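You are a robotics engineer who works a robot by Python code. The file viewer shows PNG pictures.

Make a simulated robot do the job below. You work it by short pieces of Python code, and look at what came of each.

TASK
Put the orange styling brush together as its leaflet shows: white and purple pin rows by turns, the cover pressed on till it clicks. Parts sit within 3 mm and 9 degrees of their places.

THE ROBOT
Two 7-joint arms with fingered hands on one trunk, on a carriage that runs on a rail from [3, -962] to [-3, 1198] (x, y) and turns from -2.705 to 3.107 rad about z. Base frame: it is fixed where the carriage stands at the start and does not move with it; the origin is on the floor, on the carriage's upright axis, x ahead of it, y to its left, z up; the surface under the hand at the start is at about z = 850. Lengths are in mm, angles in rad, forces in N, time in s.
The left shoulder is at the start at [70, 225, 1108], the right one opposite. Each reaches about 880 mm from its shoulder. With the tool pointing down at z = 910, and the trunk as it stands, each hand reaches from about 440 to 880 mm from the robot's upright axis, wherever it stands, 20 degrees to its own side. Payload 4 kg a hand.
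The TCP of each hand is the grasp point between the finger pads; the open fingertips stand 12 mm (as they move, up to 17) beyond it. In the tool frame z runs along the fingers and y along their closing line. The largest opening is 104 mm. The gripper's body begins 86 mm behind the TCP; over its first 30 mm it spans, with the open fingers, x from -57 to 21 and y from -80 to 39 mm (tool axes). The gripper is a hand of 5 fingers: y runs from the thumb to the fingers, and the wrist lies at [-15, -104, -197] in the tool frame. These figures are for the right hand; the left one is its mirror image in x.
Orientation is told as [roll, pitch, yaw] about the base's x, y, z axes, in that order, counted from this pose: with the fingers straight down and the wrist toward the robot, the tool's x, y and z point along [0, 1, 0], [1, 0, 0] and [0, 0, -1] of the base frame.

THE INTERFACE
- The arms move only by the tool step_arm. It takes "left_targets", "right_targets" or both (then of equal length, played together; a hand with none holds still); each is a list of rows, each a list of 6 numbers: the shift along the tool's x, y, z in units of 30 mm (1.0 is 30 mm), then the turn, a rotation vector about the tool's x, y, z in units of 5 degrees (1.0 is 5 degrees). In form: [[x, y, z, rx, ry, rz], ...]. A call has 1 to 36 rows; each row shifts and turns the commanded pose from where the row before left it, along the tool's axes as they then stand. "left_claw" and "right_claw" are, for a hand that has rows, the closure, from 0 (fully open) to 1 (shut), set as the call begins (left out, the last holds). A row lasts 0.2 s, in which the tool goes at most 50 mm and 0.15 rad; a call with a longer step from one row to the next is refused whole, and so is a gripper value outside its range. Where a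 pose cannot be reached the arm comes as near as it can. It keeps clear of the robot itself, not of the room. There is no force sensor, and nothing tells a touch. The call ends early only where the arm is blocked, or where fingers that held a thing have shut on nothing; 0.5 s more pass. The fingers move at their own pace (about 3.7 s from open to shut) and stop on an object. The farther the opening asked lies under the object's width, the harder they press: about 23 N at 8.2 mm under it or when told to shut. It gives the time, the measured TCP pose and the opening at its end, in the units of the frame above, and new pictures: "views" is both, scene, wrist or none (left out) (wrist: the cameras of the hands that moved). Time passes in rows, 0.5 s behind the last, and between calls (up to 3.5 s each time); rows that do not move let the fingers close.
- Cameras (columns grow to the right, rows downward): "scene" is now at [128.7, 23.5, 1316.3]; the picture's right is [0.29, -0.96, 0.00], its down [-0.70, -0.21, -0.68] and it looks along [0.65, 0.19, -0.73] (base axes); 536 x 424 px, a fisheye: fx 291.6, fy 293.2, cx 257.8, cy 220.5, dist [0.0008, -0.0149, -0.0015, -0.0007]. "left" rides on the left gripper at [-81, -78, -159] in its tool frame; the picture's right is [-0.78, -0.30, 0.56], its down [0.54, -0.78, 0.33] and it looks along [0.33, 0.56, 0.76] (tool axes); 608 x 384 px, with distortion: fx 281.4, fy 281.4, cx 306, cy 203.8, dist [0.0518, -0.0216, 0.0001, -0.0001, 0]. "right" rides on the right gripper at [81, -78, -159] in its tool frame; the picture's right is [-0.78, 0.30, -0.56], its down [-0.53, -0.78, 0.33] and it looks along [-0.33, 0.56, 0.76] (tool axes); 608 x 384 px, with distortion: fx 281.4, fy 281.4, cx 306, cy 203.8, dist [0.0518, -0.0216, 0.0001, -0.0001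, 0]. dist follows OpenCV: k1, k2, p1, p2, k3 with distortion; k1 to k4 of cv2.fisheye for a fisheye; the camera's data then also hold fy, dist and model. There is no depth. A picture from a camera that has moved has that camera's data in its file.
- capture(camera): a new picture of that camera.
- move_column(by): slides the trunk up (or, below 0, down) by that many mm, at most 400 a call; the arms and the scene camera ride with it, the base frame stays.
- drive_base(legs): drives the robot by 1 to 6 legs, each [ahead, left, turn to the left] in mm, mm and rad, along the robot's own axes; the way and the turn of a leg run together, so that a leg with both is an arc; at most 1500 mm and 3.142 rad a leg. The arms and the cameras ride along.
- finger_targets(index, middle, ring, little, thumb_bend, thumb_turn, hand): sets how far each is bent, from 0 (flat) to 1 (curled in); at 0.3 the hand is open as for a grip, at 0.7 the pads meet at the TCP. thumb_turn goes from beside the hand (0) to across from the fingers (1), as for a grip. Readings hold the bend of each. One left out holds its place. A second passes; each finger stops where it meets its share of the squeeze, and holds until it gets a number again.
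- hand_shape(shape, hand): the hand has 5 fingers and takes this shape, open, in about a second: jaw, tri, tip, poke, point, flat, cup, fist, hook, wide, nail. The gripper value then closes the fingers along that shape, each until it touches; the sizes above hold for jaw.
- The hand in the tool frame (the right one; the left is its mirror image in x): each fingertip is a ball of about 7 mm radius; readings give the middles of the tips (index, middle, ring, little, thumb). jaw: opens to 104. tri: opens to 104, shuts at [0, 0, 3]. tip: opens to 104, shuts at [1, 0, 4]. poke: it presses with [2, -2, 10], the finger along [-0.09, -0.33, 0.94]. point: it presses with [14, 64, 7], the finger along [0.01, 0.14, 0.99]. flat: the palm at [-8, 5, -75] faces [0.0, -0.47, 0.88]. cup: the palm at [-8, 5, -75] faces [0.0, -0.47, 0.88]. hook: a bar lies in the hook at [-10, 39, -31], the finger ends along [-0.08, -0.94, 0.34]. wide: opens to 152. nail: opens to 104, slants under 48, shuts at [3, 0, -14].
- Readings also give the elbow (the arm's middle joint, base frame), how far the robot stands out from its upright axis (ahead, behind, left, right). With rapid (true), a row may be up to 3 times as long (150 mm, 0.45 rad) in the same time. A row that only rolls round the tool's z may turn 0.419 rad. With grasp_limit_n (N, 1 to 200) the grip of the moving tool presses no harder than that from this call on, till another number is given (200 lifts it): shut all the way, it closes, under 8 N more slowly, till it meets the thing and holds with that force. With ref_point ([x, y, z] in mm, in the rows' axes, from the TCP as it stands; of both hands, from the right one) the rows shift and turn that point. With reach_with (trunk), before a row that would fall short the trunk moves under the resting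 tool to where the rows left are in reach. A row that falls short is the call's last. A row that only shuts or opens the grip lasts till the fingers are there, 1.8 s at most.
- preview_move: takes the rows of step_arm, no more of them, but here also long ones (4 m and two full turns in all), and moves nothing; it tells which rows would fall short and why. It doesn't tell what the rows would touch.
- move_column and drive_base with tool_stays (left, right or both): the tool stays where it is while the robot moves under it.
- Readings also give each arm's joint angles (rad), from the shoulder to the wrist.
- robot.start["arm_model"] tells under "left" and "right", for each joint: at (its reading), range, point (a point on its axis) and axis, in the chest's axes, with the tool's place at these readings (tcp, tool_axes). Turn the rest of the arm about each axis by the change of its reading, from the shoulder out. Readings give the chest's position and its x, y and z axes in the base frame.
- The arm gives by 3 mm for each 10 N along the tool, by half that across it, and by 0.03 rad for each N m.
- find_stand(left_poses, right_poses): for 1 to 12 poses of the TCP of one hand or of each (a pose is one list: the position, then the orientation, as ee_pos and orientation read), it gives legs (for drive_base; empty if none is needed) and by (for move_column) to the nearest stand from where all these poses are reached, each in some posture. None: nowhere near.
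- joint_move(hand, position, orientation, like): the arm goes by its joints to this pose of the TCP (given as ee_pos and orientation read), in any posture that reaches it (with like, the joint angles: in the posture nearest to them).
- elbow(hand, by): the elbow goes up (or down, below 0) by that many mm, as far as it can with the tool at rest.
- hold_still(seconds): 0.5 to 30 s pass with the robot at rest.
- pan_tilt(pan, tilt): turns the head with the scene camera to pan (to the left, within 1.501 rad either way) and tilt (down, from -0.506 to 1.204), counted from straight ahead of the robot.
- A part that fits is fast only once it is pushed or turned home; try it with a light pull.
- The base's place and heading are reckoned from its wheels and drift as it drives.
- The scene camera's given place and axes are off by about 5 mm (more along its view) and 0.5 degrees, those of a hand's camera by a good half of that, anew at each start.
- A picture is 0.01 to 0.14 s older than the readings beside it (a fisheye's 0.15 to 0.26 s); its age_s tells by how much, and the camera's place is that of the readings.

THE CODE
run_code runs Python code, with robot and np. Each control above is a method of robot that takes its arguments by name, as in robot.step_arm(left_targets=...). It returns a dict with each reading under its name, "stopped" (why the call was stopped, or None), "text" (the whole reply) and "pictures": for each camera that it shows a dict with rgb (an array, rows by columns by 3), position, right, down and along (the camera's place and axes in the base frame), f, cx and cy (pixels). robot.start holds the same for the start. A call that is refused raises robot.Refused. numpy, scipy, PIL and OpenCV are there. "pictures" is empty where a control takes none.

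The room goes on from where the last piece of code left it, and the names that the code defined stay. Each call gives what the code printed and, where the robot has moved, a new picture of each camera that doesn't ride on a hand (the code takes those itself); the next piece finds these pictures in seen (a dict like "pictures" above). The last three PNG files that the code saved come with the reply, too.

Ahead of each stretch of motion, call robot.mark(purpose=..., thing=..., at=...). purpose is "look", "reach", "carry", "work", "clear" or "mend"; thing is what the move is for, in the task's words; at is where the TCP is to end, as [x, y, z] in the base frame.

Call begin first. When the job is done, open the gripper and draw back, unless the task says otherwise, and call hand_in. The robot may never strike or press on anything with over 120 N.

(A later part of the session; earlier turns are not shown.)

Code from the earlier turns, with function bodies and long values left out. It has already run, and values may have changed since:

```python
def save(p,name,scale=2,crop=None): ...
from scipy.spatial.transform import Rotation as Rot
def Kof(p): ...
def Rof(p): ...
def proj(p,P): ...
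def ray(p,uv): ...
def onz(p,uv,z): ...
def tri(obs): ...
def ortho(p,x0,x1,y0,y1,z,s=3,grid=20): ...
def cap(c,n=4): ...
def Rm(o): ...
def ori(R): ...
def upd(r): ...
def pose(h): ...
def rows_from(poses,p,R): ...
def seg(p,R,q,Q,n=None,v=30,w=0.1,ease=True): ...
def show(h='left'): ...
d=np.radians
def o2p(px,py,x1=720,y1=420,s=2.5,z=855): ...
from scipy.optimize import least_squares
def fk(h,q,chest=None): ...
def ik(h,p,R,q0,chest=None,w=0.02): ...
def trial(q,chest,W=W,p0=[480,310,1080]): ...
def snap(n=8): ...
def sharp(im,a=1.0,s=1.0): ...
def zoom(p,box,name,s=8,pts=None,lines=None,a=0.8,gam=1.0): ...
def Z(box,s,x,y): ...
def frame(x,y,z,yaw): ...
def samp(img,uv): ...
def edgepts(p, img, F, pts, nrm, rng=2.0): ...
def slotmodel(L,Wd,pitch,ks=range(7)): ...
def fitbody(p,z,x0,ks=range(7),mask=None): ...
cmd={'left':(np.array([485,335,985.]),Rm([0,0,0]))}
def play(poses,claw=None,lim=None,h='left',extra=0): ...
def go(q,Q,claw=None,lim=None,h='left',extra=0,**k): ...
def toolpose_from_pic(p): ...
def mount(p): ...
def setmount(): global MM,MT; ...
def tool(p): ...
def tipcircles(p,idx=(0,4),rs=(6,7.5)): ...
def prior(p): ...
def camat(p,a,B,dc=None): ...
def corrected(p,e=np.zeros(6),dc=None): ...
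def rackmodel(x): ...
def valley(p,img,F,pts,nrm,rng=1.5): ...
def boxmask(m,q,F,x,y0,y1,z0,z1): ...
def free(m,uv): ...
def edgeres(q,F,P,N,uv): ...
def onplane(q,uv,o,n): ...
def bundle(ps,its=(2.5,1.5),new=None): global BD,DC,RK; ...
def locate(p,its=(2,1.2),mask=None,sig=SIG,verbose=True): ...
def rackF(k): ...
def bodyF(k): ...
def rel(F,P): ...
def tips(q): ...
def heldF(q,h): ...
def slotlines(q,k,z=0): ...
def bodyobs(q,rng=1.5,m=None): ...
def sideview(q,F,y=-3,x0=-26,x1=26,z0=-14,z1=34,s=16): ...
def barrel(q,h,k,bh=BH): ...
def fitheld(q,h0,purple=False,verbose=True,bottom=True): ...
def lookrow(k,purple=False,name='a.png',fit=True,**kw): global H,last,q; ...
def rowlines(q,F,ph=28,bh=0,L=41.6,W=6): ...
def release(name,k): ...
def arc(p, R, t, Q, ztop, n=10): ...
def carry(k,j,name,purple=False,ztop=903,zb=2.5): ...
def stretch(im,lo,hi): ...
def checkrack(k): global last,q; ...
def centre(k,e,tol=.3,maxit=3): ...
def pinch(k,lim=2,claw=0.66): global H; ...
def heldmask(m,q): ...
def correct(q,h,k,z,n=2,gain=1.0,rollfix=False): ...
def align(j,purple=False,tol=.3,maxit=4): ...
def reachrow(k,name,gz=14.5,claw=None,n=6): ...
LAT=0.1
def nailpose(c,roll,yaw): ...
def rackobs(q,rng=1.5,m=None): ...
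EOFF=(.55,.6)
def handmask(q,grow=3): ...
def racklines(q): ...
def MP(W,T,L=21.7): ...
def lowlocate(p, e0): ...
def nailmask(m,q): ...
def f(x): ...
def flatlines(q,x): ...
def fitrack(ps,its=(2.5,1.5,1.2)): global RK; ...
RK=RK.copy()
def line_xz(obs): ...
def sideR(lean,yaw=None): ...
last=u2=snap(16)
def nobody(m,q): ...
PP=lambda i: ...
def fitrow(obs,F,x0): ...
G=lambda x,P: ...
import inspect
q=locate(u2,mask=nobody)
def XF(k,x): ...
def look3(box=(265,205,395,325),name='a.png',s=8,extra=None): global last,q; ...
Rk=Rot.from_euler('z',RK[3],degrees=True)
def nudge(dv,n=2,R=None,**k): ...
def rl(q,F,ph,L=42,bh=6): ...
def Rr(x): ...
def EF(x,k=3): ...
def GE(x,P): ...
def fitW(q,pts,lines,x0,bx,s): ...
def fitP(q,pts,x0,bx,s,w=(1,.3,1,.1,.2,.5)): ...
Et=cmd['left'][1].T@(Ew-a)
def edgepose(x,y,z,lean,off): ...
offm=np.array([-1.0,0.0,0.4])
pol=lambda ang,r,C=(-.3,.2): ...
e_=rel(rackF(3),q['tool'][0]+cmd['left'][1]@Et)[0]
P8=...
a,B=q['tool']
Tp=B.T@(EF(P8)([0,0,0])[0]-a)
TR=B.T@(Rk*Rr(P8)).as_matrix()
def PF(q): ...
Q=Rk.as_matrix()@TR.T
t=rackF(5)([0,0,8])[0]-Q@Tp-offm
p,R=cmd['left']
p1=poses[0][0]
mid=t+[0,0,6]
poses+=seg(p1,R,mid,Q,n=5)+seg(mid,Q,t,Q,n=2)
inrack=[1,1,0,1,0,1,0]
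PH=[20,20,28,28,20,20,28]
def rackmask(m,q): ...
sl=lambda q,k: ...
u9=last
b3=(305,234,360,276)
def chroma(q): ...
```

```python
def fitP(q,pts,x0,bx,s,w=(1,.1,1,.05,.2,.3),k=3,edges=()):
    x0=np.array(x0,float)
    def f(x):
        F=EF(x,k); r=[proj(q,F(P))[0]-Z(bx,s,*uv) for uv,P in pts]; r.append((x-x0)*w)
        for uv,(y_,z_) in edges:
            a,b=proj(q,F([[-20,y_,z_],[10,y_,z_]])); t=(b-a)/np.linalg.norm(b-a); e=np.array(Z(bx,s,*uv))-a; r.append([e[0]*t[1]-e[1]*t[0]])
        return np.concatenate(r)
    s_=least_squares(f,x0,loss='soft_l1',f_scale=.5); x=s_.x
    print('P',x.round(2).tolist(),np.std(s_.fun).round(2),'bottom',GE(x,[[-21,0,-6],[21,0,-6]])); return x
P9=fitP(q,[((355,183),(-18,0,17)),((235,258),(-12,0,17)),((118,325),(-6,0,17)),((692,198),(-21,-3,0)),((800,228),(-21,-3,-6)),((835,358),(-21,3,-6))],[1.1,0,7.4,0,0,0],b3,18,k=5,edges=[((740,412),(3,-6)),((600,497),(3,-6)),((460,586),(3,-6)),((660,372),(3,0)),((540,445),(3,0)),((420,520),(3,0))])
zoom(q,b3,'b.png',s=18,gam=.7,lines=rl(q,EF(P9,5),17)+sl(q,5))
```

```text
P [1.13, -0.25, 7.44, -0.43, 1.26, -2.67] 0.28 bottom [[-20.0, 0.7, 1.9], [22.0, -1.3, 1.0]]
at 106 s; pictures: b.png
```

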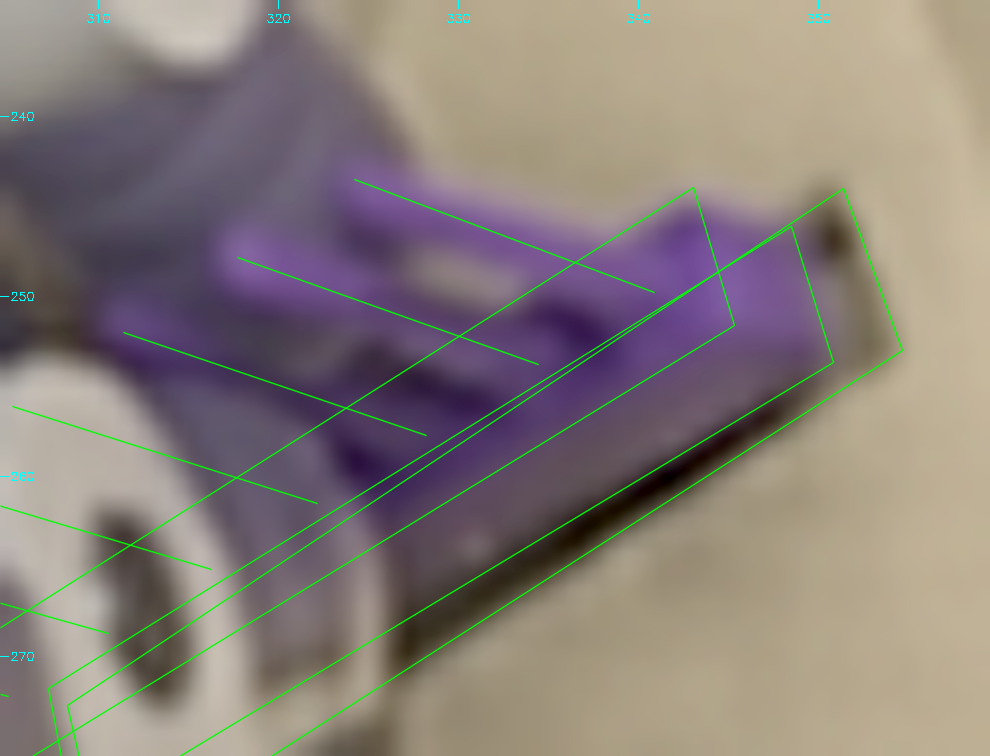

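```python
def pcorr(x,k,z,g=.85,n=2):
    cw=EF(x,k)([0,0,-6])[0]; c=rel(rackF(k),cw)[0]; t=q['tool'][0]
    dR=Rot.from_rotvec(Rk.apply(d([0,-x[4]*.5,-x[5]*g]))).as_matrix()
    dv=Rk.apply([-c[0]*g,-c[1]*g,z-c[2]])+(cw+dR@(t-cw)-t); p,R=cmd['left']; return seg(p,R,p+dv,dR@R,n=n,ease=False)
a,B=q['tool']; Tp=B.T@(EF(P9,5)([0,0,0])[0]-a); TR=B.T@(Rk*Rr(P9)).as_matrix()
play(pcorr(P9,5,0.2),extra=1)
look3(); u10=last
print(rel(rackF(5),PF(q)([[-21,0,-6],[21,0,-6],[0,0,17]])).round(2))
zoom(q,b3,'a.png',s=18,gam=.7)
zoom(q,b3,'b.png',s=18,gam=.7,lines=rl(q,PF(q),17)+sl(q,5))
```

```text
t 106.9 stop None pos [584.4, 228.4, 883.0] err [-1.9, 0.2, -0.3] [0.02, -0.11, 0.08] gap 0.1 tips [[-8.1, 6.5, 6.1], [0.4, -7.6, 3.1]]
  !! left joints allow a turn about the tool's z of [1.92, -3.84]
tool [585.38 228.03 884.06] [  9.02  -8.05 -95.2 ] e [ 0.78 -0.96  0.27] [ 0.02 -0.01 -0.02] n 37 0 rms 0.6
tcp [[ -1.77 -27.24  22.28]] tips [[-8.5, -35.0, 16.0], [8.1, -34.0, 20.8], [-1.2, -20.1, 18.3]]
[[-21.8    0.97   1.36]
 [ 20.2    0.66   0.96]
 [ -0.58   0.99  24.16]]
at 107 s; pictures: scene, a.png, b.png
```

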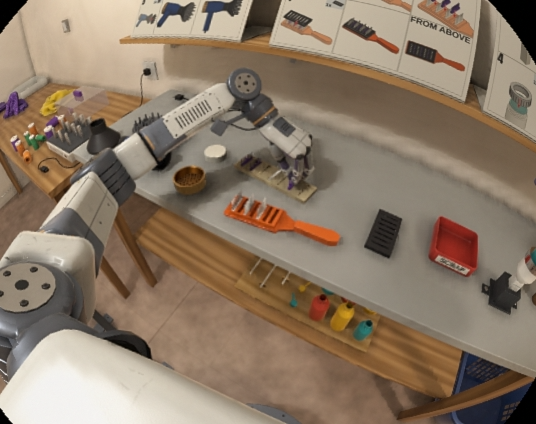

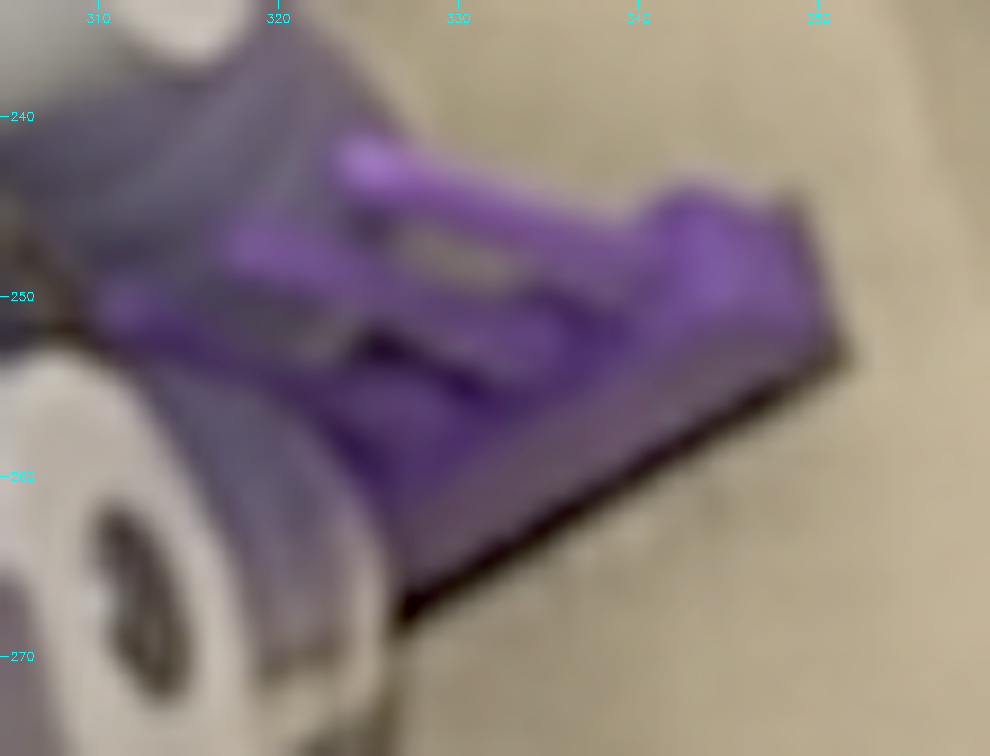

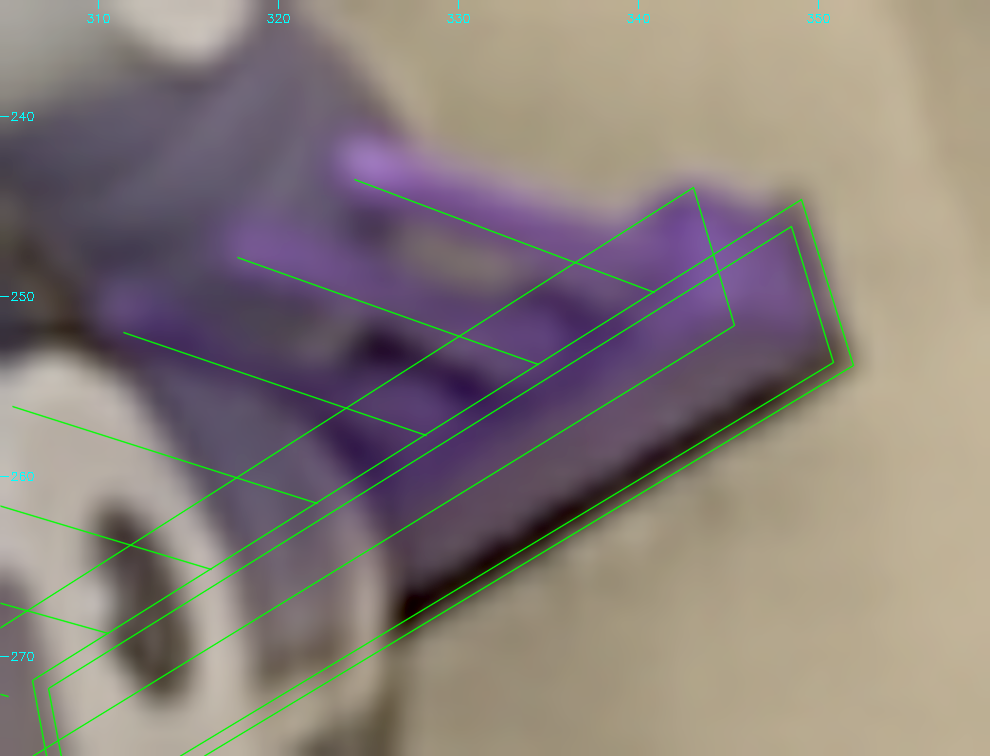

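```python
p,R=cmd['left']
play([(p+Rk.apply([0.7,0,-0.3]),R),(p+Rk.apply([0.7,0,-1.6]),R),(p+Rk.apply([0.7,0,-3.2]),R)],extra=1)
look3(); u11=last
print(rel(rackF(5),PF(q)([[-21,0,-6],[21,0,-6],[0,0,17]])).round(2))
zoom(q,b3,'a.png',s=18,gam=.7)
zoom(q,b3,'b.png',s=18,gam=.7,lines=rl(q,PF(q),17)+sl(q,5))
```

```text
t 108.0 stop None pos [586.8, 228.1, 881.1] err [-0.2, -0.0, 1.0] [-0.04, -0.1, -0.04] gap 0.1 tips [[-8.1, 6.5, 6.1], [0.4, -7.6, 3.1]]
  !! left joints allow a turn about the tool's z of [1.92, -3.84]
tool [586.6  227.11 879.99] [  8.98  -8.09 -95.27] e [ 0.17 -0.71 -0.58] [ 0.02 -0.01 -0.01] n 40 0 rms 0.6
tcp [[ -0.43 -27.99  18.21]] tips [[-7.1, -35.8, 11.9], [9.5, -34.7, 16.8], [0.1, -20.9, 14.2]]
[[-20.47   0.23  -2.7 ]
 [ 21.52  -0.13  -3.13]
 [  0.76   0.24  20.08]]
at 108 s; pictures: scene, a.png, b.png
```

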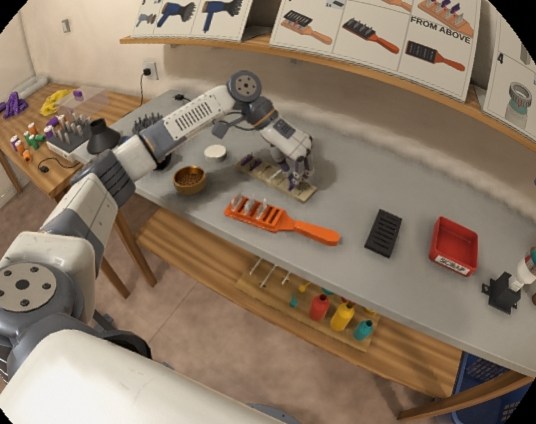

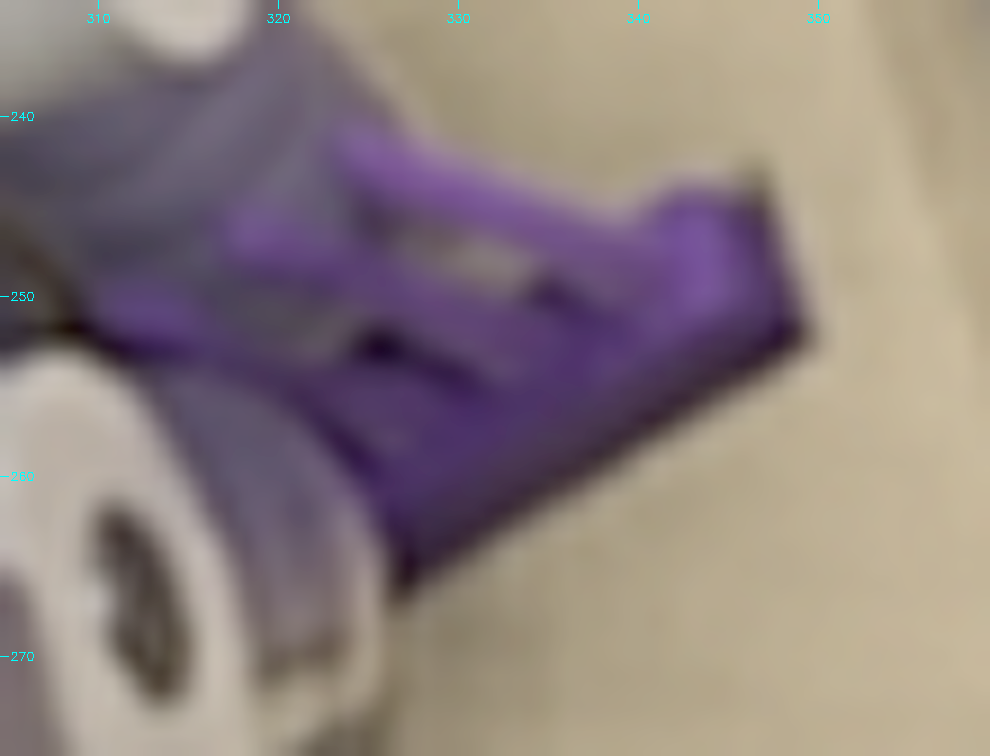

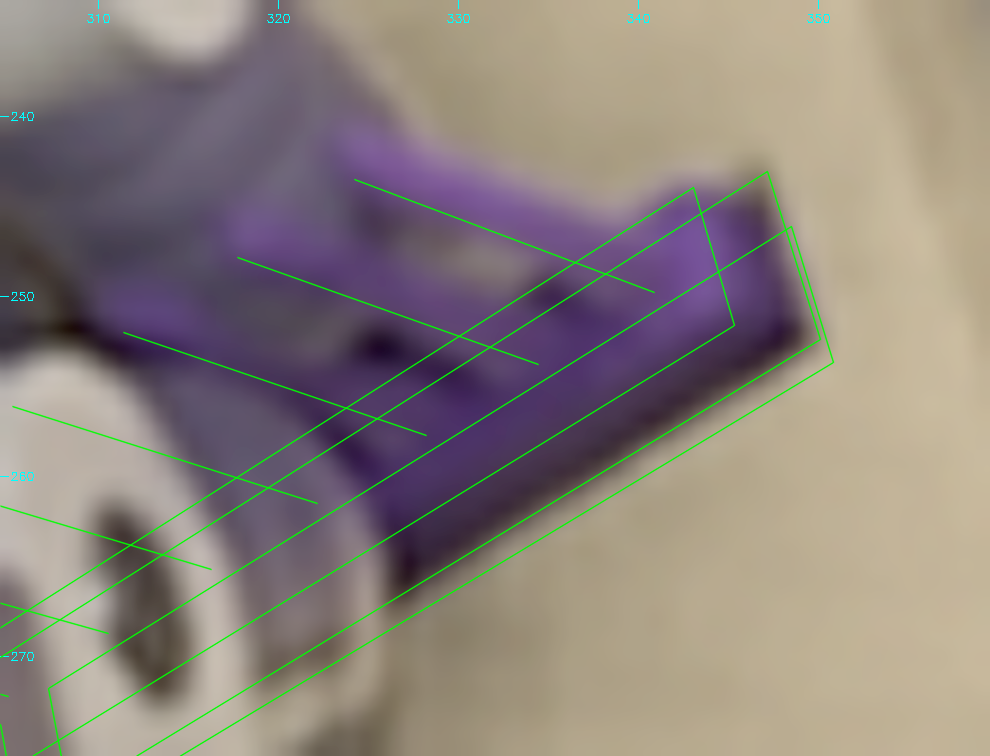

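```python
p,R=cmd['left']; p1=p+[0,0,-.5]; p2=np.array([p[0],p[1],915.])
robot.mark(purpose="clear",thing="purple pin row",at=p2.round(1).tolist())
play([(p1,R)]*4+seg(p1,R,p2,R,n=4),claw=0.82)
def rackmask(m,q): pass
def rackobs(q,rng=1.5,m=None):
    F=frame(*RK[:4]); P,N,K=rackmodel(RK); im=q['rgb'].astype(float)
    if m is None: m=handmask(q)
    for k in range(7):
        if inrack[k]: boxmask(m,q,F,19,(3-k)*RK[6]-2,(3-k)*RK[6]+2,2,PH[k]+1)
    uv,g=valley(q,np.log(im.sum(2)+10),F,P,N,rng); ok=g>.12
    sl=np.r_[np.repeat(np.arange(7),30),[-1]*(len(P)-210)]
    for k in (0,1,3,5): ok[sl==k]=False
    uv2,g2=edgepts(q,im[:,:,0],F,P,-N,rng+.5); uv[K==1]=uv2[K==1]; ok[K==1]=g2[K==1]>10
    Pe=P+N*np.where(N[:,0]!=0,EOFF[0],EOFF[1])[:,None]
    uv3,g3=edgepts(q,im[:,:,0],F,Pe,N,rng); uv3=uv3-proj(q,F(Pe))+proj(q,F(P))
    v=rel(F,q['position'])-P; wall=-(v*N).sum(1)/v[:,2]
    for k in range(7):
        if not inrack[k]: s_=sl==k; uv[s_]=uv3[s_]; ok[s_]=(g3[s_]>12)&(wall[s_]<.1)
    return uv,ok&free(m,uv)
look3(box=(280,215,420,355),s=7); u12=last
zoom(q,(280,215,420,355),'b.png',s=7,gam=.7,lines=rl(q,EF(np.array([0,0,2.1,0,0,0]),5),17)+rl(q,EF(np.array([0,0,2.1,0,0,0]),3),24.7)+sl(q,4)+sl(q,6))
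```

```text
t 110.8 stop None pos [585.6, 229.2, 916.2] err [-1.4, 1.1, 1.2] [-0.04, -0.1, -0.04] gap 21.2 tips [[-9.3, 16.9, 4.1], [0.1, -18.1, 2.5]]
  !! left joints allow a turn about the tool's z of [1.92, -3.84]
tool [585.31 228.43 916.01] [  9.    -8.15 -95.22] e [-0.03 -0.86  0.19] [-0.02  0.01  0.  ] n 44 0 rms 0.41
tcp [[ -1.89 -26.86  54.23]] tips [[-9.6, -44.7, 51.2], [8.3, -43.6, 53.9], [-2.2, -9.3, 49.2]]
at 111 s; pictures: scene, a.png, b.png
```

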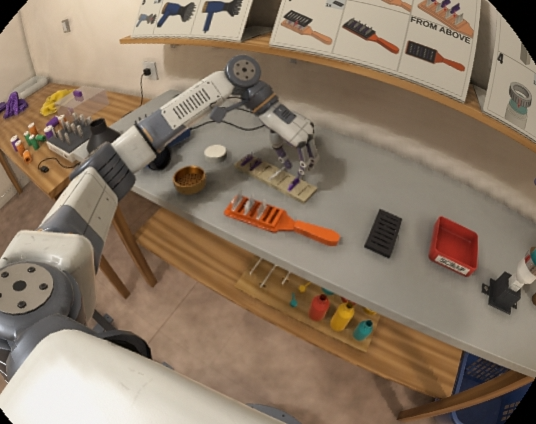

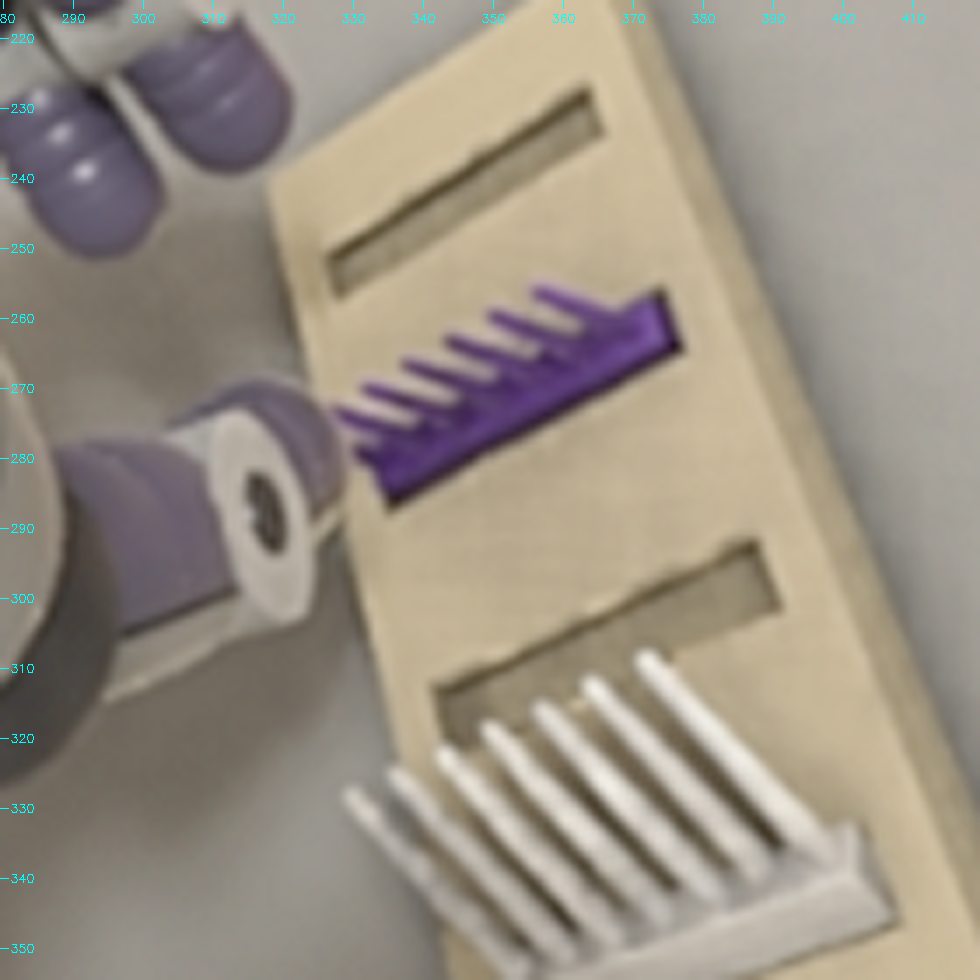

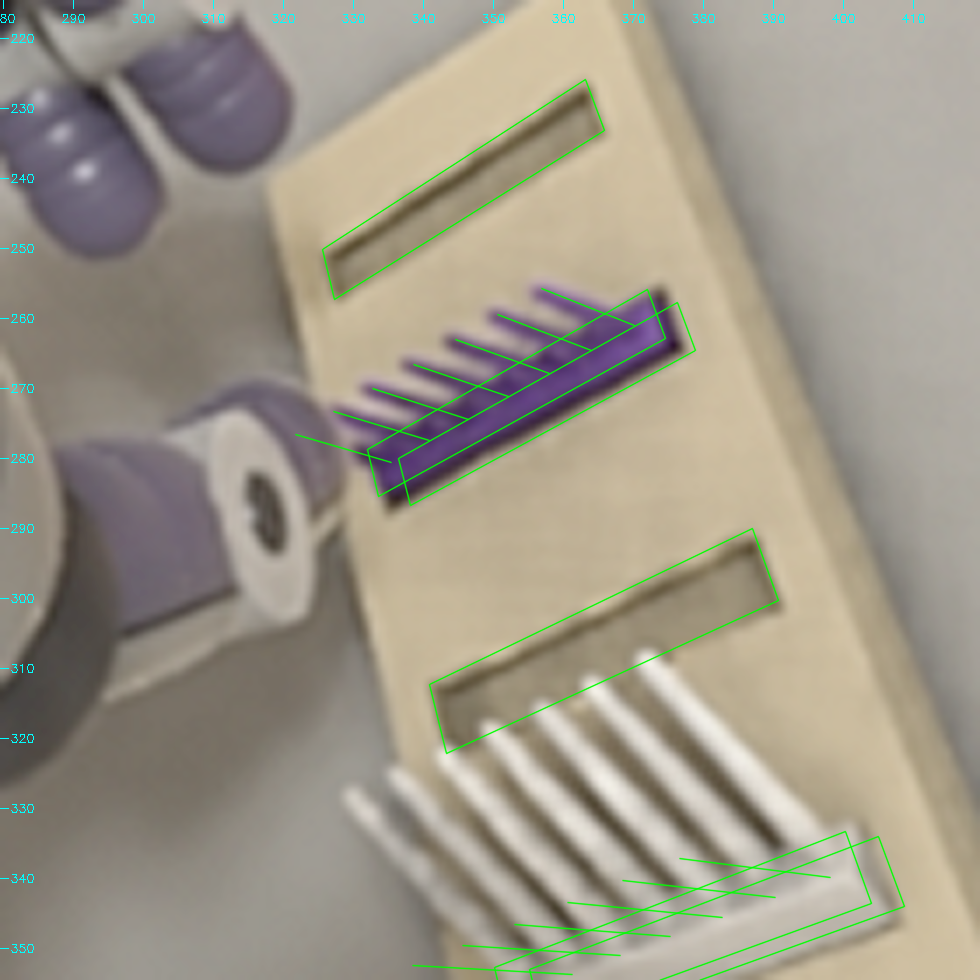

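```python
b4=(320,295,420,375)
zoom(q,b4,'a.png',s=10,gam=.9)
q9=corrected(u9,u9['e']); zoom(q9,(290,280,400,375),'b.png',s=9,gam=.9)
```

```text
at 111 s; pictures: a.png, b.png
```

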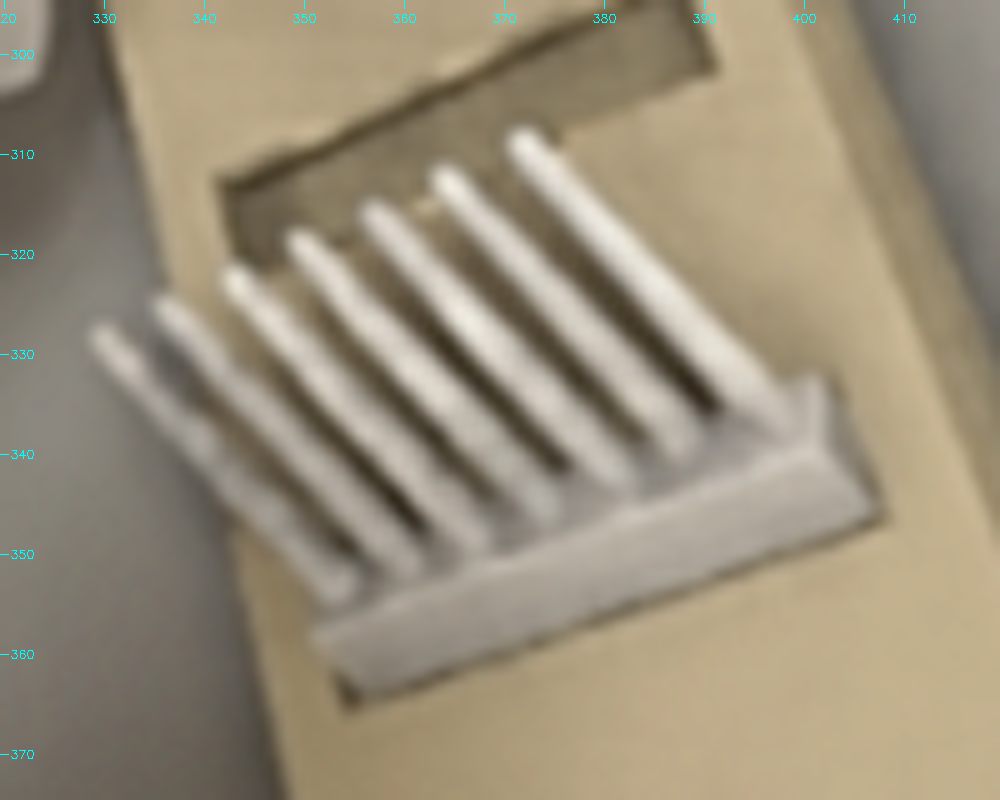

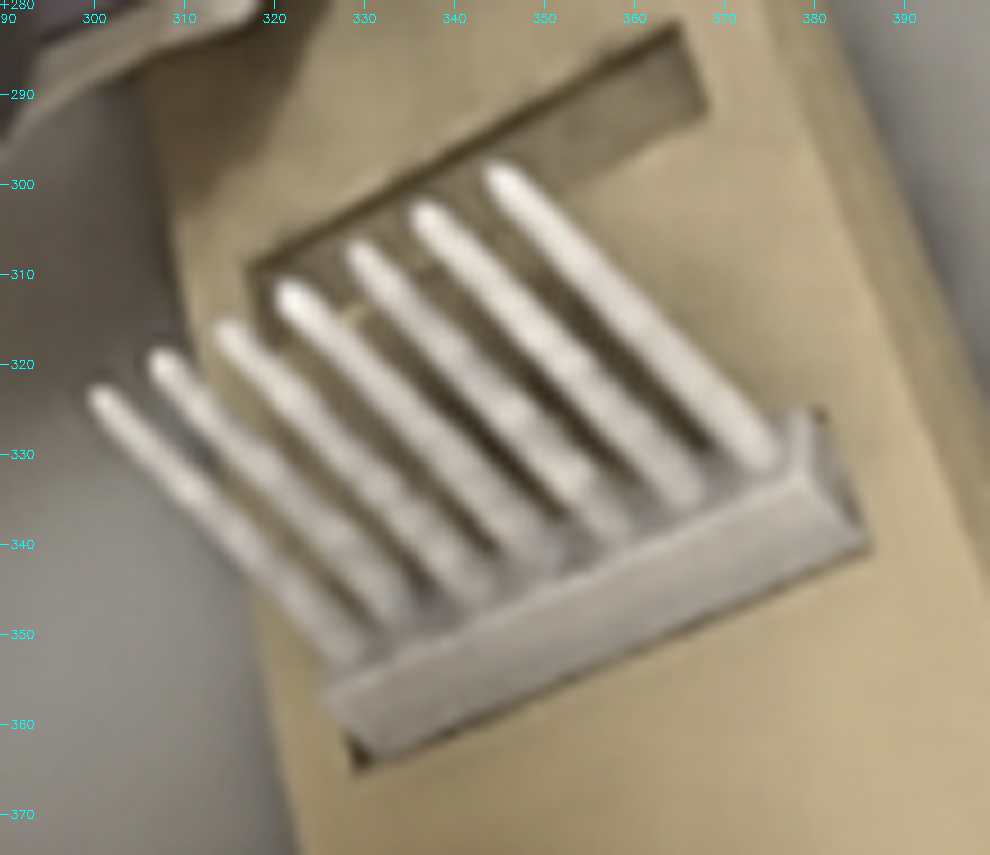

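```python
def fitE(obs,x0,k=3):
    s_=least_squares(lambda x:np.concatenate([proj(c,EF(x,k)(P))[0]-uv for c,uv,P in obs]),x0,loss='soft_l1',f_scale=.5); x=s_.x
    print(x.round(2).tolist(),np.std(s_.fun).round(2),'tips',GE(x,[[-18,0,24.7],[18,0,24.7]]),'bar ends',GE(x,[[-21,0,-3],[21,0,-3]])); return x
b5=(290,280,400,375)
ob=[(q,Z(b4,10,*uv),(-18+6*i,0,24.7)) for i,uv in enumerate([(523,143),(445,178),(372,213),(300,243),(233,278),(166,308),(103,340)])]
ob+=[(q,Z(b4,10,*uv),P) for uv,P in [((820,440),(-21,3,0)),((312,630),(21,3,0)),((822,372),(-21,-3,0))]]
ob+=[(q9,Z(b5,9,*uv),(-18+6*i,0,24.7)) for i,uv in enumerate([(500,175),(424,214),(358,252),(290,294),(228,332),(162,362),(100,398)])]
ob+=[(q9,Z(b5,9,*uv),P) for uv,P in [((805,475),(-21,3,0)),((322,692),(21,3,0)),((808,405),(-21,-3,0))]]
W12=fitE(ob,[0,-2,2,45,0,0])
zoom(q,b4,'a.png',s=10,gam=.9,lines=rl(q,EF(W12),24.7)+sl(q,3))
```

```text
[-3.26, -1.28, 6.53, 36.17, 2.19, -1.02] 0.55 tips [[-20.7, -15.5, 27.1], [15.2, -16.2, 25.8]] bar ends [[-24.3, 0.9, 4.9], [17.7, 0.1, 3.3]]
at 111 s; pictures: a.png
```

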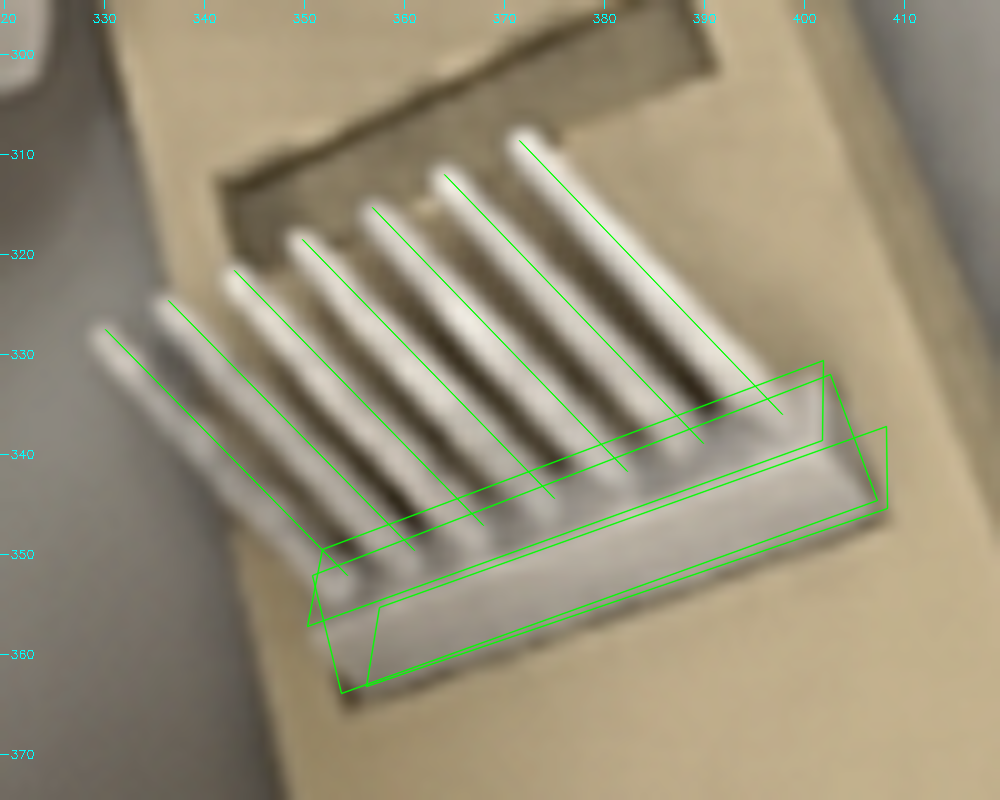

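```python
Q=sideR(4); T3=lambda y,z:(rackF(3)([0.8,y,z])[0],Q)
robot.mark(purpose="mend",thing="leaning white pin row",at=T3(13,23)[0].round(1).tolist())
p,R=cmd['left']; a1=T3(-8,48)[0]
play(seg(p,R,a1,Q,n=5)+seg(a1,Q,T3(-7.5,18.5)[0],Q,n=4),claw=0.72,extra=1)
def rackmask(m,q): boxmask(m,q,rackF(3),24,-22,6,0,26)
look3(); u13=last
```

```text
t 113.0 stop None pos [594.5, 277.1, 881.6] err [0.1, 2.1, 1.3] [-0.24, -0.04, -0.05] gap 30.3 tips [[-9.5, 21.8, 3.6], [0.2, -22.0, 3.4]]
  !! left joints allow a turn about the tool's z of [1.745, -4.014]
tool [593.86 276.49 881.33] [  4.04  -0.22 -97.9 ] e [ 0.05 -0.61  0.02] [ 0.01 -0.    0.  ] n 32 0 rms 0.28
tcp [[ 0.05 21.93 19.55]] tips [[-9.2, 0.1, 15.4], [9.1, 1.8, 17.0], [0.5, 43.9, 16.1]]
at 113 s; pictures: scene, a.png
```

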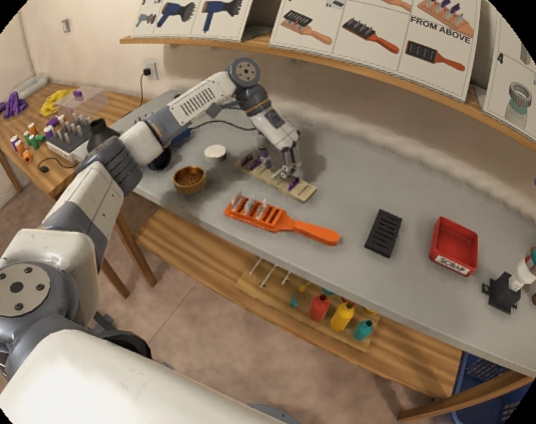

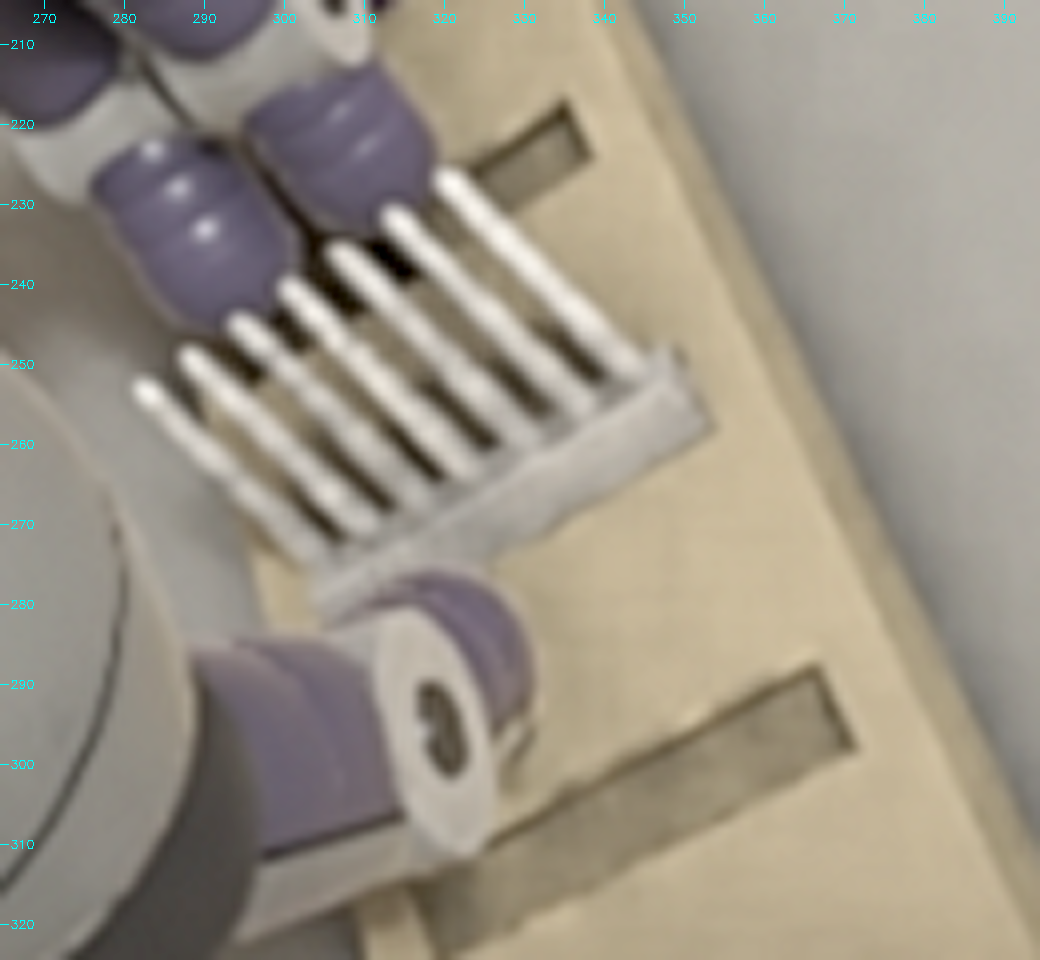

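```python
play([T3(*v) for v in ((-4.5,18.8),(-1,20.5),(2.5,21.8),(6,22.6),(9,23),(11,23))],extra=1)
look3(); u14=last
zoom(q,(280,220,380,300),'b.png',s=10,gam=.8,lines=rl(q,EF(np.array([0,0,2.1,0,0,0])),24.7)+sl(q,3))
```

```text
t 114.4 stop None pos [595.8, 293.3, 885.3] err [-1.1, -0.0, 0.5] [-0.24, -0.04, 0.06] gap 30.3 tips [[-9.5, 21.8, 3.6], [0.2, -22.0, 3.4]]
  !! left joints allow a turn about the tool's z of [1.745, -4.014]
tool [596.38 293.06 885.91] [  4.05  -0.22 -97.83] e [ 0.25 -0.18 -0.08] [ 0.03 -0.01 -0.01] n 40 0 rms 0.23
tcp [[ 0.29 38.68 24.13]] tips [[-8.9, 16.9, 20.0], [9.4, 18.6, 21.5], [0.7, 60.7, 20.7]]
at 114 s; pictures: scene, a.png, b.png
```

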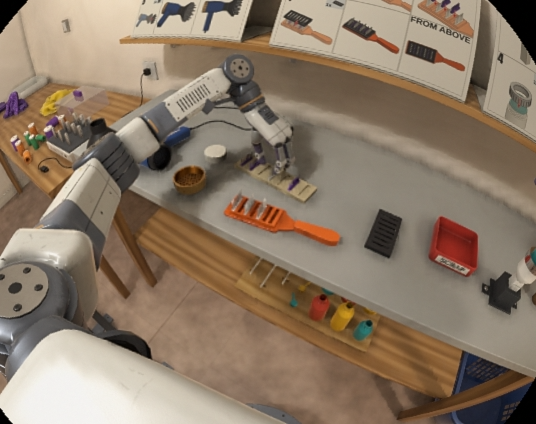

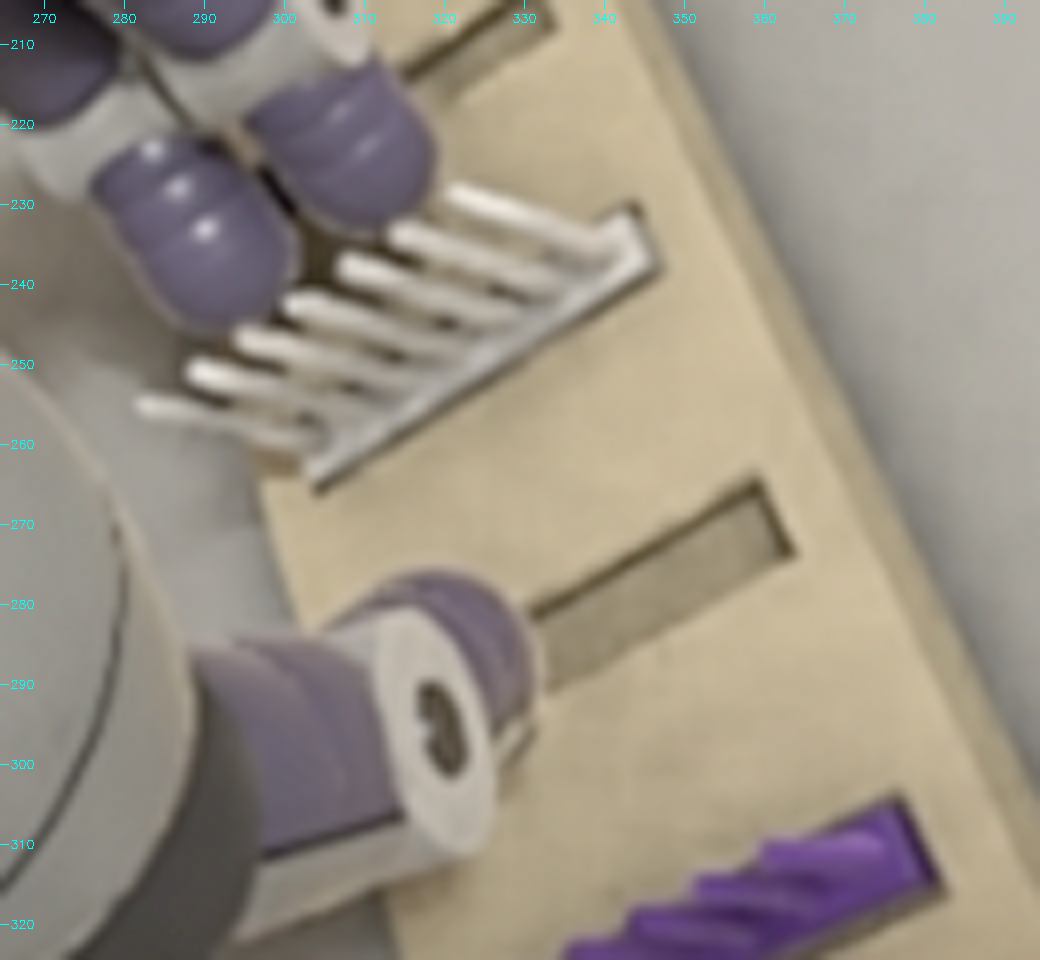

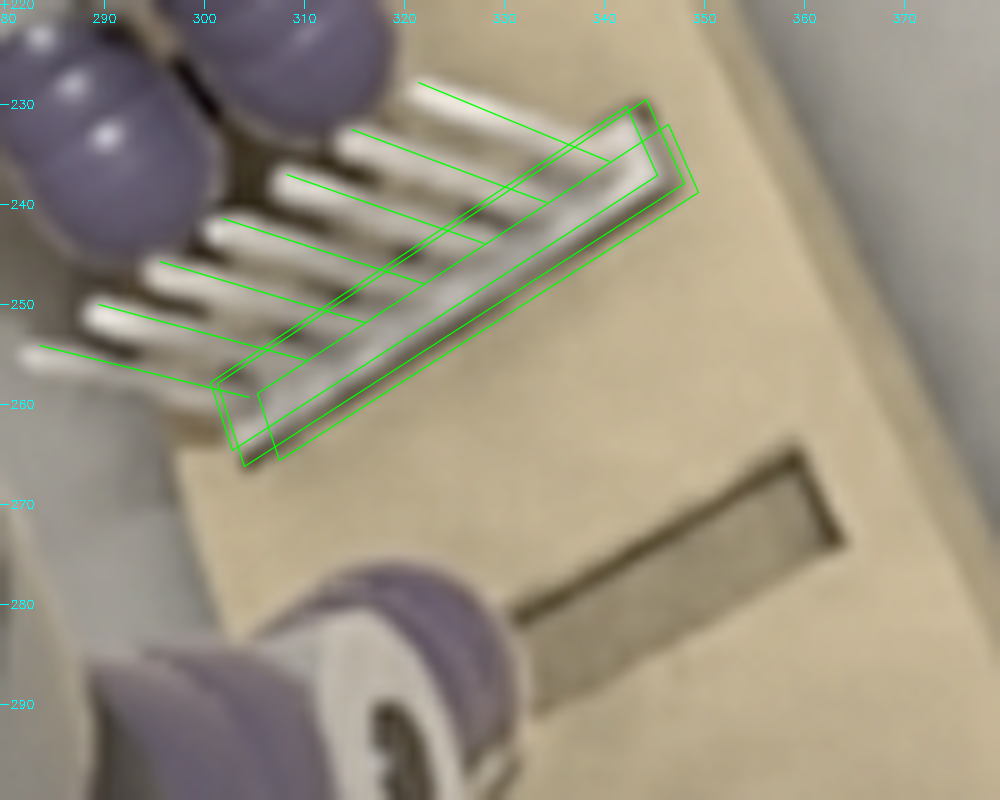

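```python
def rackmask(m,q): pass
p,R=cmd['left']; Q=Rm(d([0.1,0,RK[3]-2.25])); top=rackF(3)([0,LAT,52])[0]+[1.1,0,0]
robot.mark(purpose="reach",thing="white pin row",at=rackF(3)([0,LAT,14.5])[0].round(1).tolist())
poses=[T3(7,24),T3(3,30),T3(1,40),T3(0,48)]
poses+=seg(poses[-1][0],R,top,Q,n=16)
print(robot.preview_move(left_targets=rows_from(poses,p,R))['text'][:300])
play(poses)
r=upd(robot.hand_shape(shape='tip',hand='left')); show()
last=snap(12); q=locate(last,mask=nobody); u15=last
zoom(q,(290,200,410,320),'a.png',s=8,gam=.8,lines=rl(q,EF(np.array([0,0,2.1,0,0,0])),24.7)+sl(q,4)+sl(q,2))
save(last,'b.png')
```

```text
every row is in reach
left fingertips at the last pose, as now bent (base frame): [[615.0, 270.0, 910.0], [618.0, 288.0, 910.0], [593.0, 309.0, 969.0], [593.0, 320.0, 976.0], [574.0, 287.0, 911.0]]
Traceback (most recent call last):
  File "code105", line 8, in <module>
    play(poses)
    ~~~~^^^^^^^
  File "code11", line 8, in play
    r=upd(robot.step_arm(**kw)); cmd[h]=poses[-1] if poses else cmd[h]
          ~~~~~~~~~~~~~~^^^^^^
Refused: row 1 steps farther than a row can; nothing moved
at 114 s; pictures: scene
```

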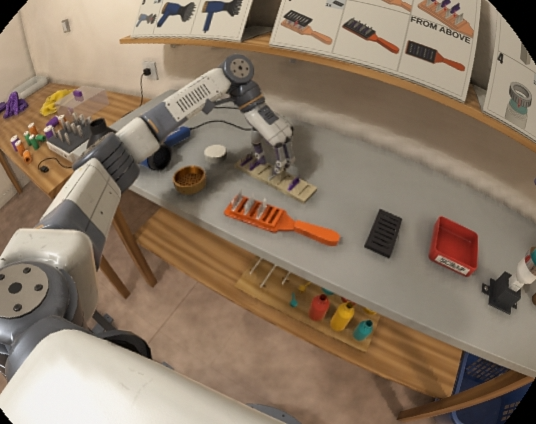

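```python
p,R=cmd['left']; T3=lambda y,z:(rackF(3)([0.8,y,z])[0],sideR(4))
poses=[T3(7,24),T3(3,30),T3(1,40),T3(0,48)]
poses+=seg(poses[-1][0],R,top,Q,n=16)
rr=np.array(rows_from(poses,p,R)); print(np.linalg.norm(rr[:,3:],axis=1).round(2))
pv=robot.preview_move(left_targets=rr.tolist())['text']; print(pv[:300])
assert pv.startswith('every')
play(poses)
r=upd(robot.hand_shape(shape='tip',hand='left')); show()
last=snap(12); q=locate(last,mask=nobody); u15=last
zoom(q,(290,200,410,320),'a.png',s=8,gam=.8,lines=rl(q,EF(np.array([0,0,2.1,0,0,0])),24.7)+sl(q,4)+sl(q,2))
save(last,'b.png')
```

```text
[0.   0.   0.   0.   0.2  0.56 0.87 1.12 1.33 1.48 1.59 1.64 1.64 1.59
 1.48 1.33 1.12 0.87 0.56 0.2 ]
every row is in reach
left fingertips at the last pose, as now bent (base frame): [[615.0, 270.0, 910.0], [618.0, 288.0, 910.0], [593.0, 309.0, 969.0], [593.0, 320.0, 976.0], [574.0, 287.0, 911.0]]
t 118.8 stop None pos [594.8, 282.2, 914.8] err [-1.0, -0.5, 1.0] [-0.15, 0.03, -0.02] gap 30.8 tips [[-9.5, 21.8, 3.6], [0.2, -22.0, 3.4]]
  !! left joints allow a turn about the tool's z of [3.142, -2.793]
t 119.7 stopped None
  ee_pos [594.9, 282.2, 914.9]
  orientation [-0.001, 0.0, -0.178]
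  finger_gap 94.8
  bend [0.33, 0.91, 0.95, 0.96, 0.34, 0.98]
  fingertips [[-1.3, 54.0, 4.0], [9.4, -4.1, -44.5], [25.0, -7.4, -55.3], [35.9, -9.7, -61.3], [0.3, -59.1, 2.4]]
  joint angles [1.098, 1.009, -0.941, 1.827, 1.056, -1.281, 0.541]
  elbow [250.0, 501.7, 1030.4]
tool [595.48 281.82 914.06] [ -0.09  -0.07 -10.16] e [ 0.12 -0.46 -0.84] [0. 0. 0.] n 89 0 rms 0.49
at 121 s; pictures: scene, a.png, b.png
```

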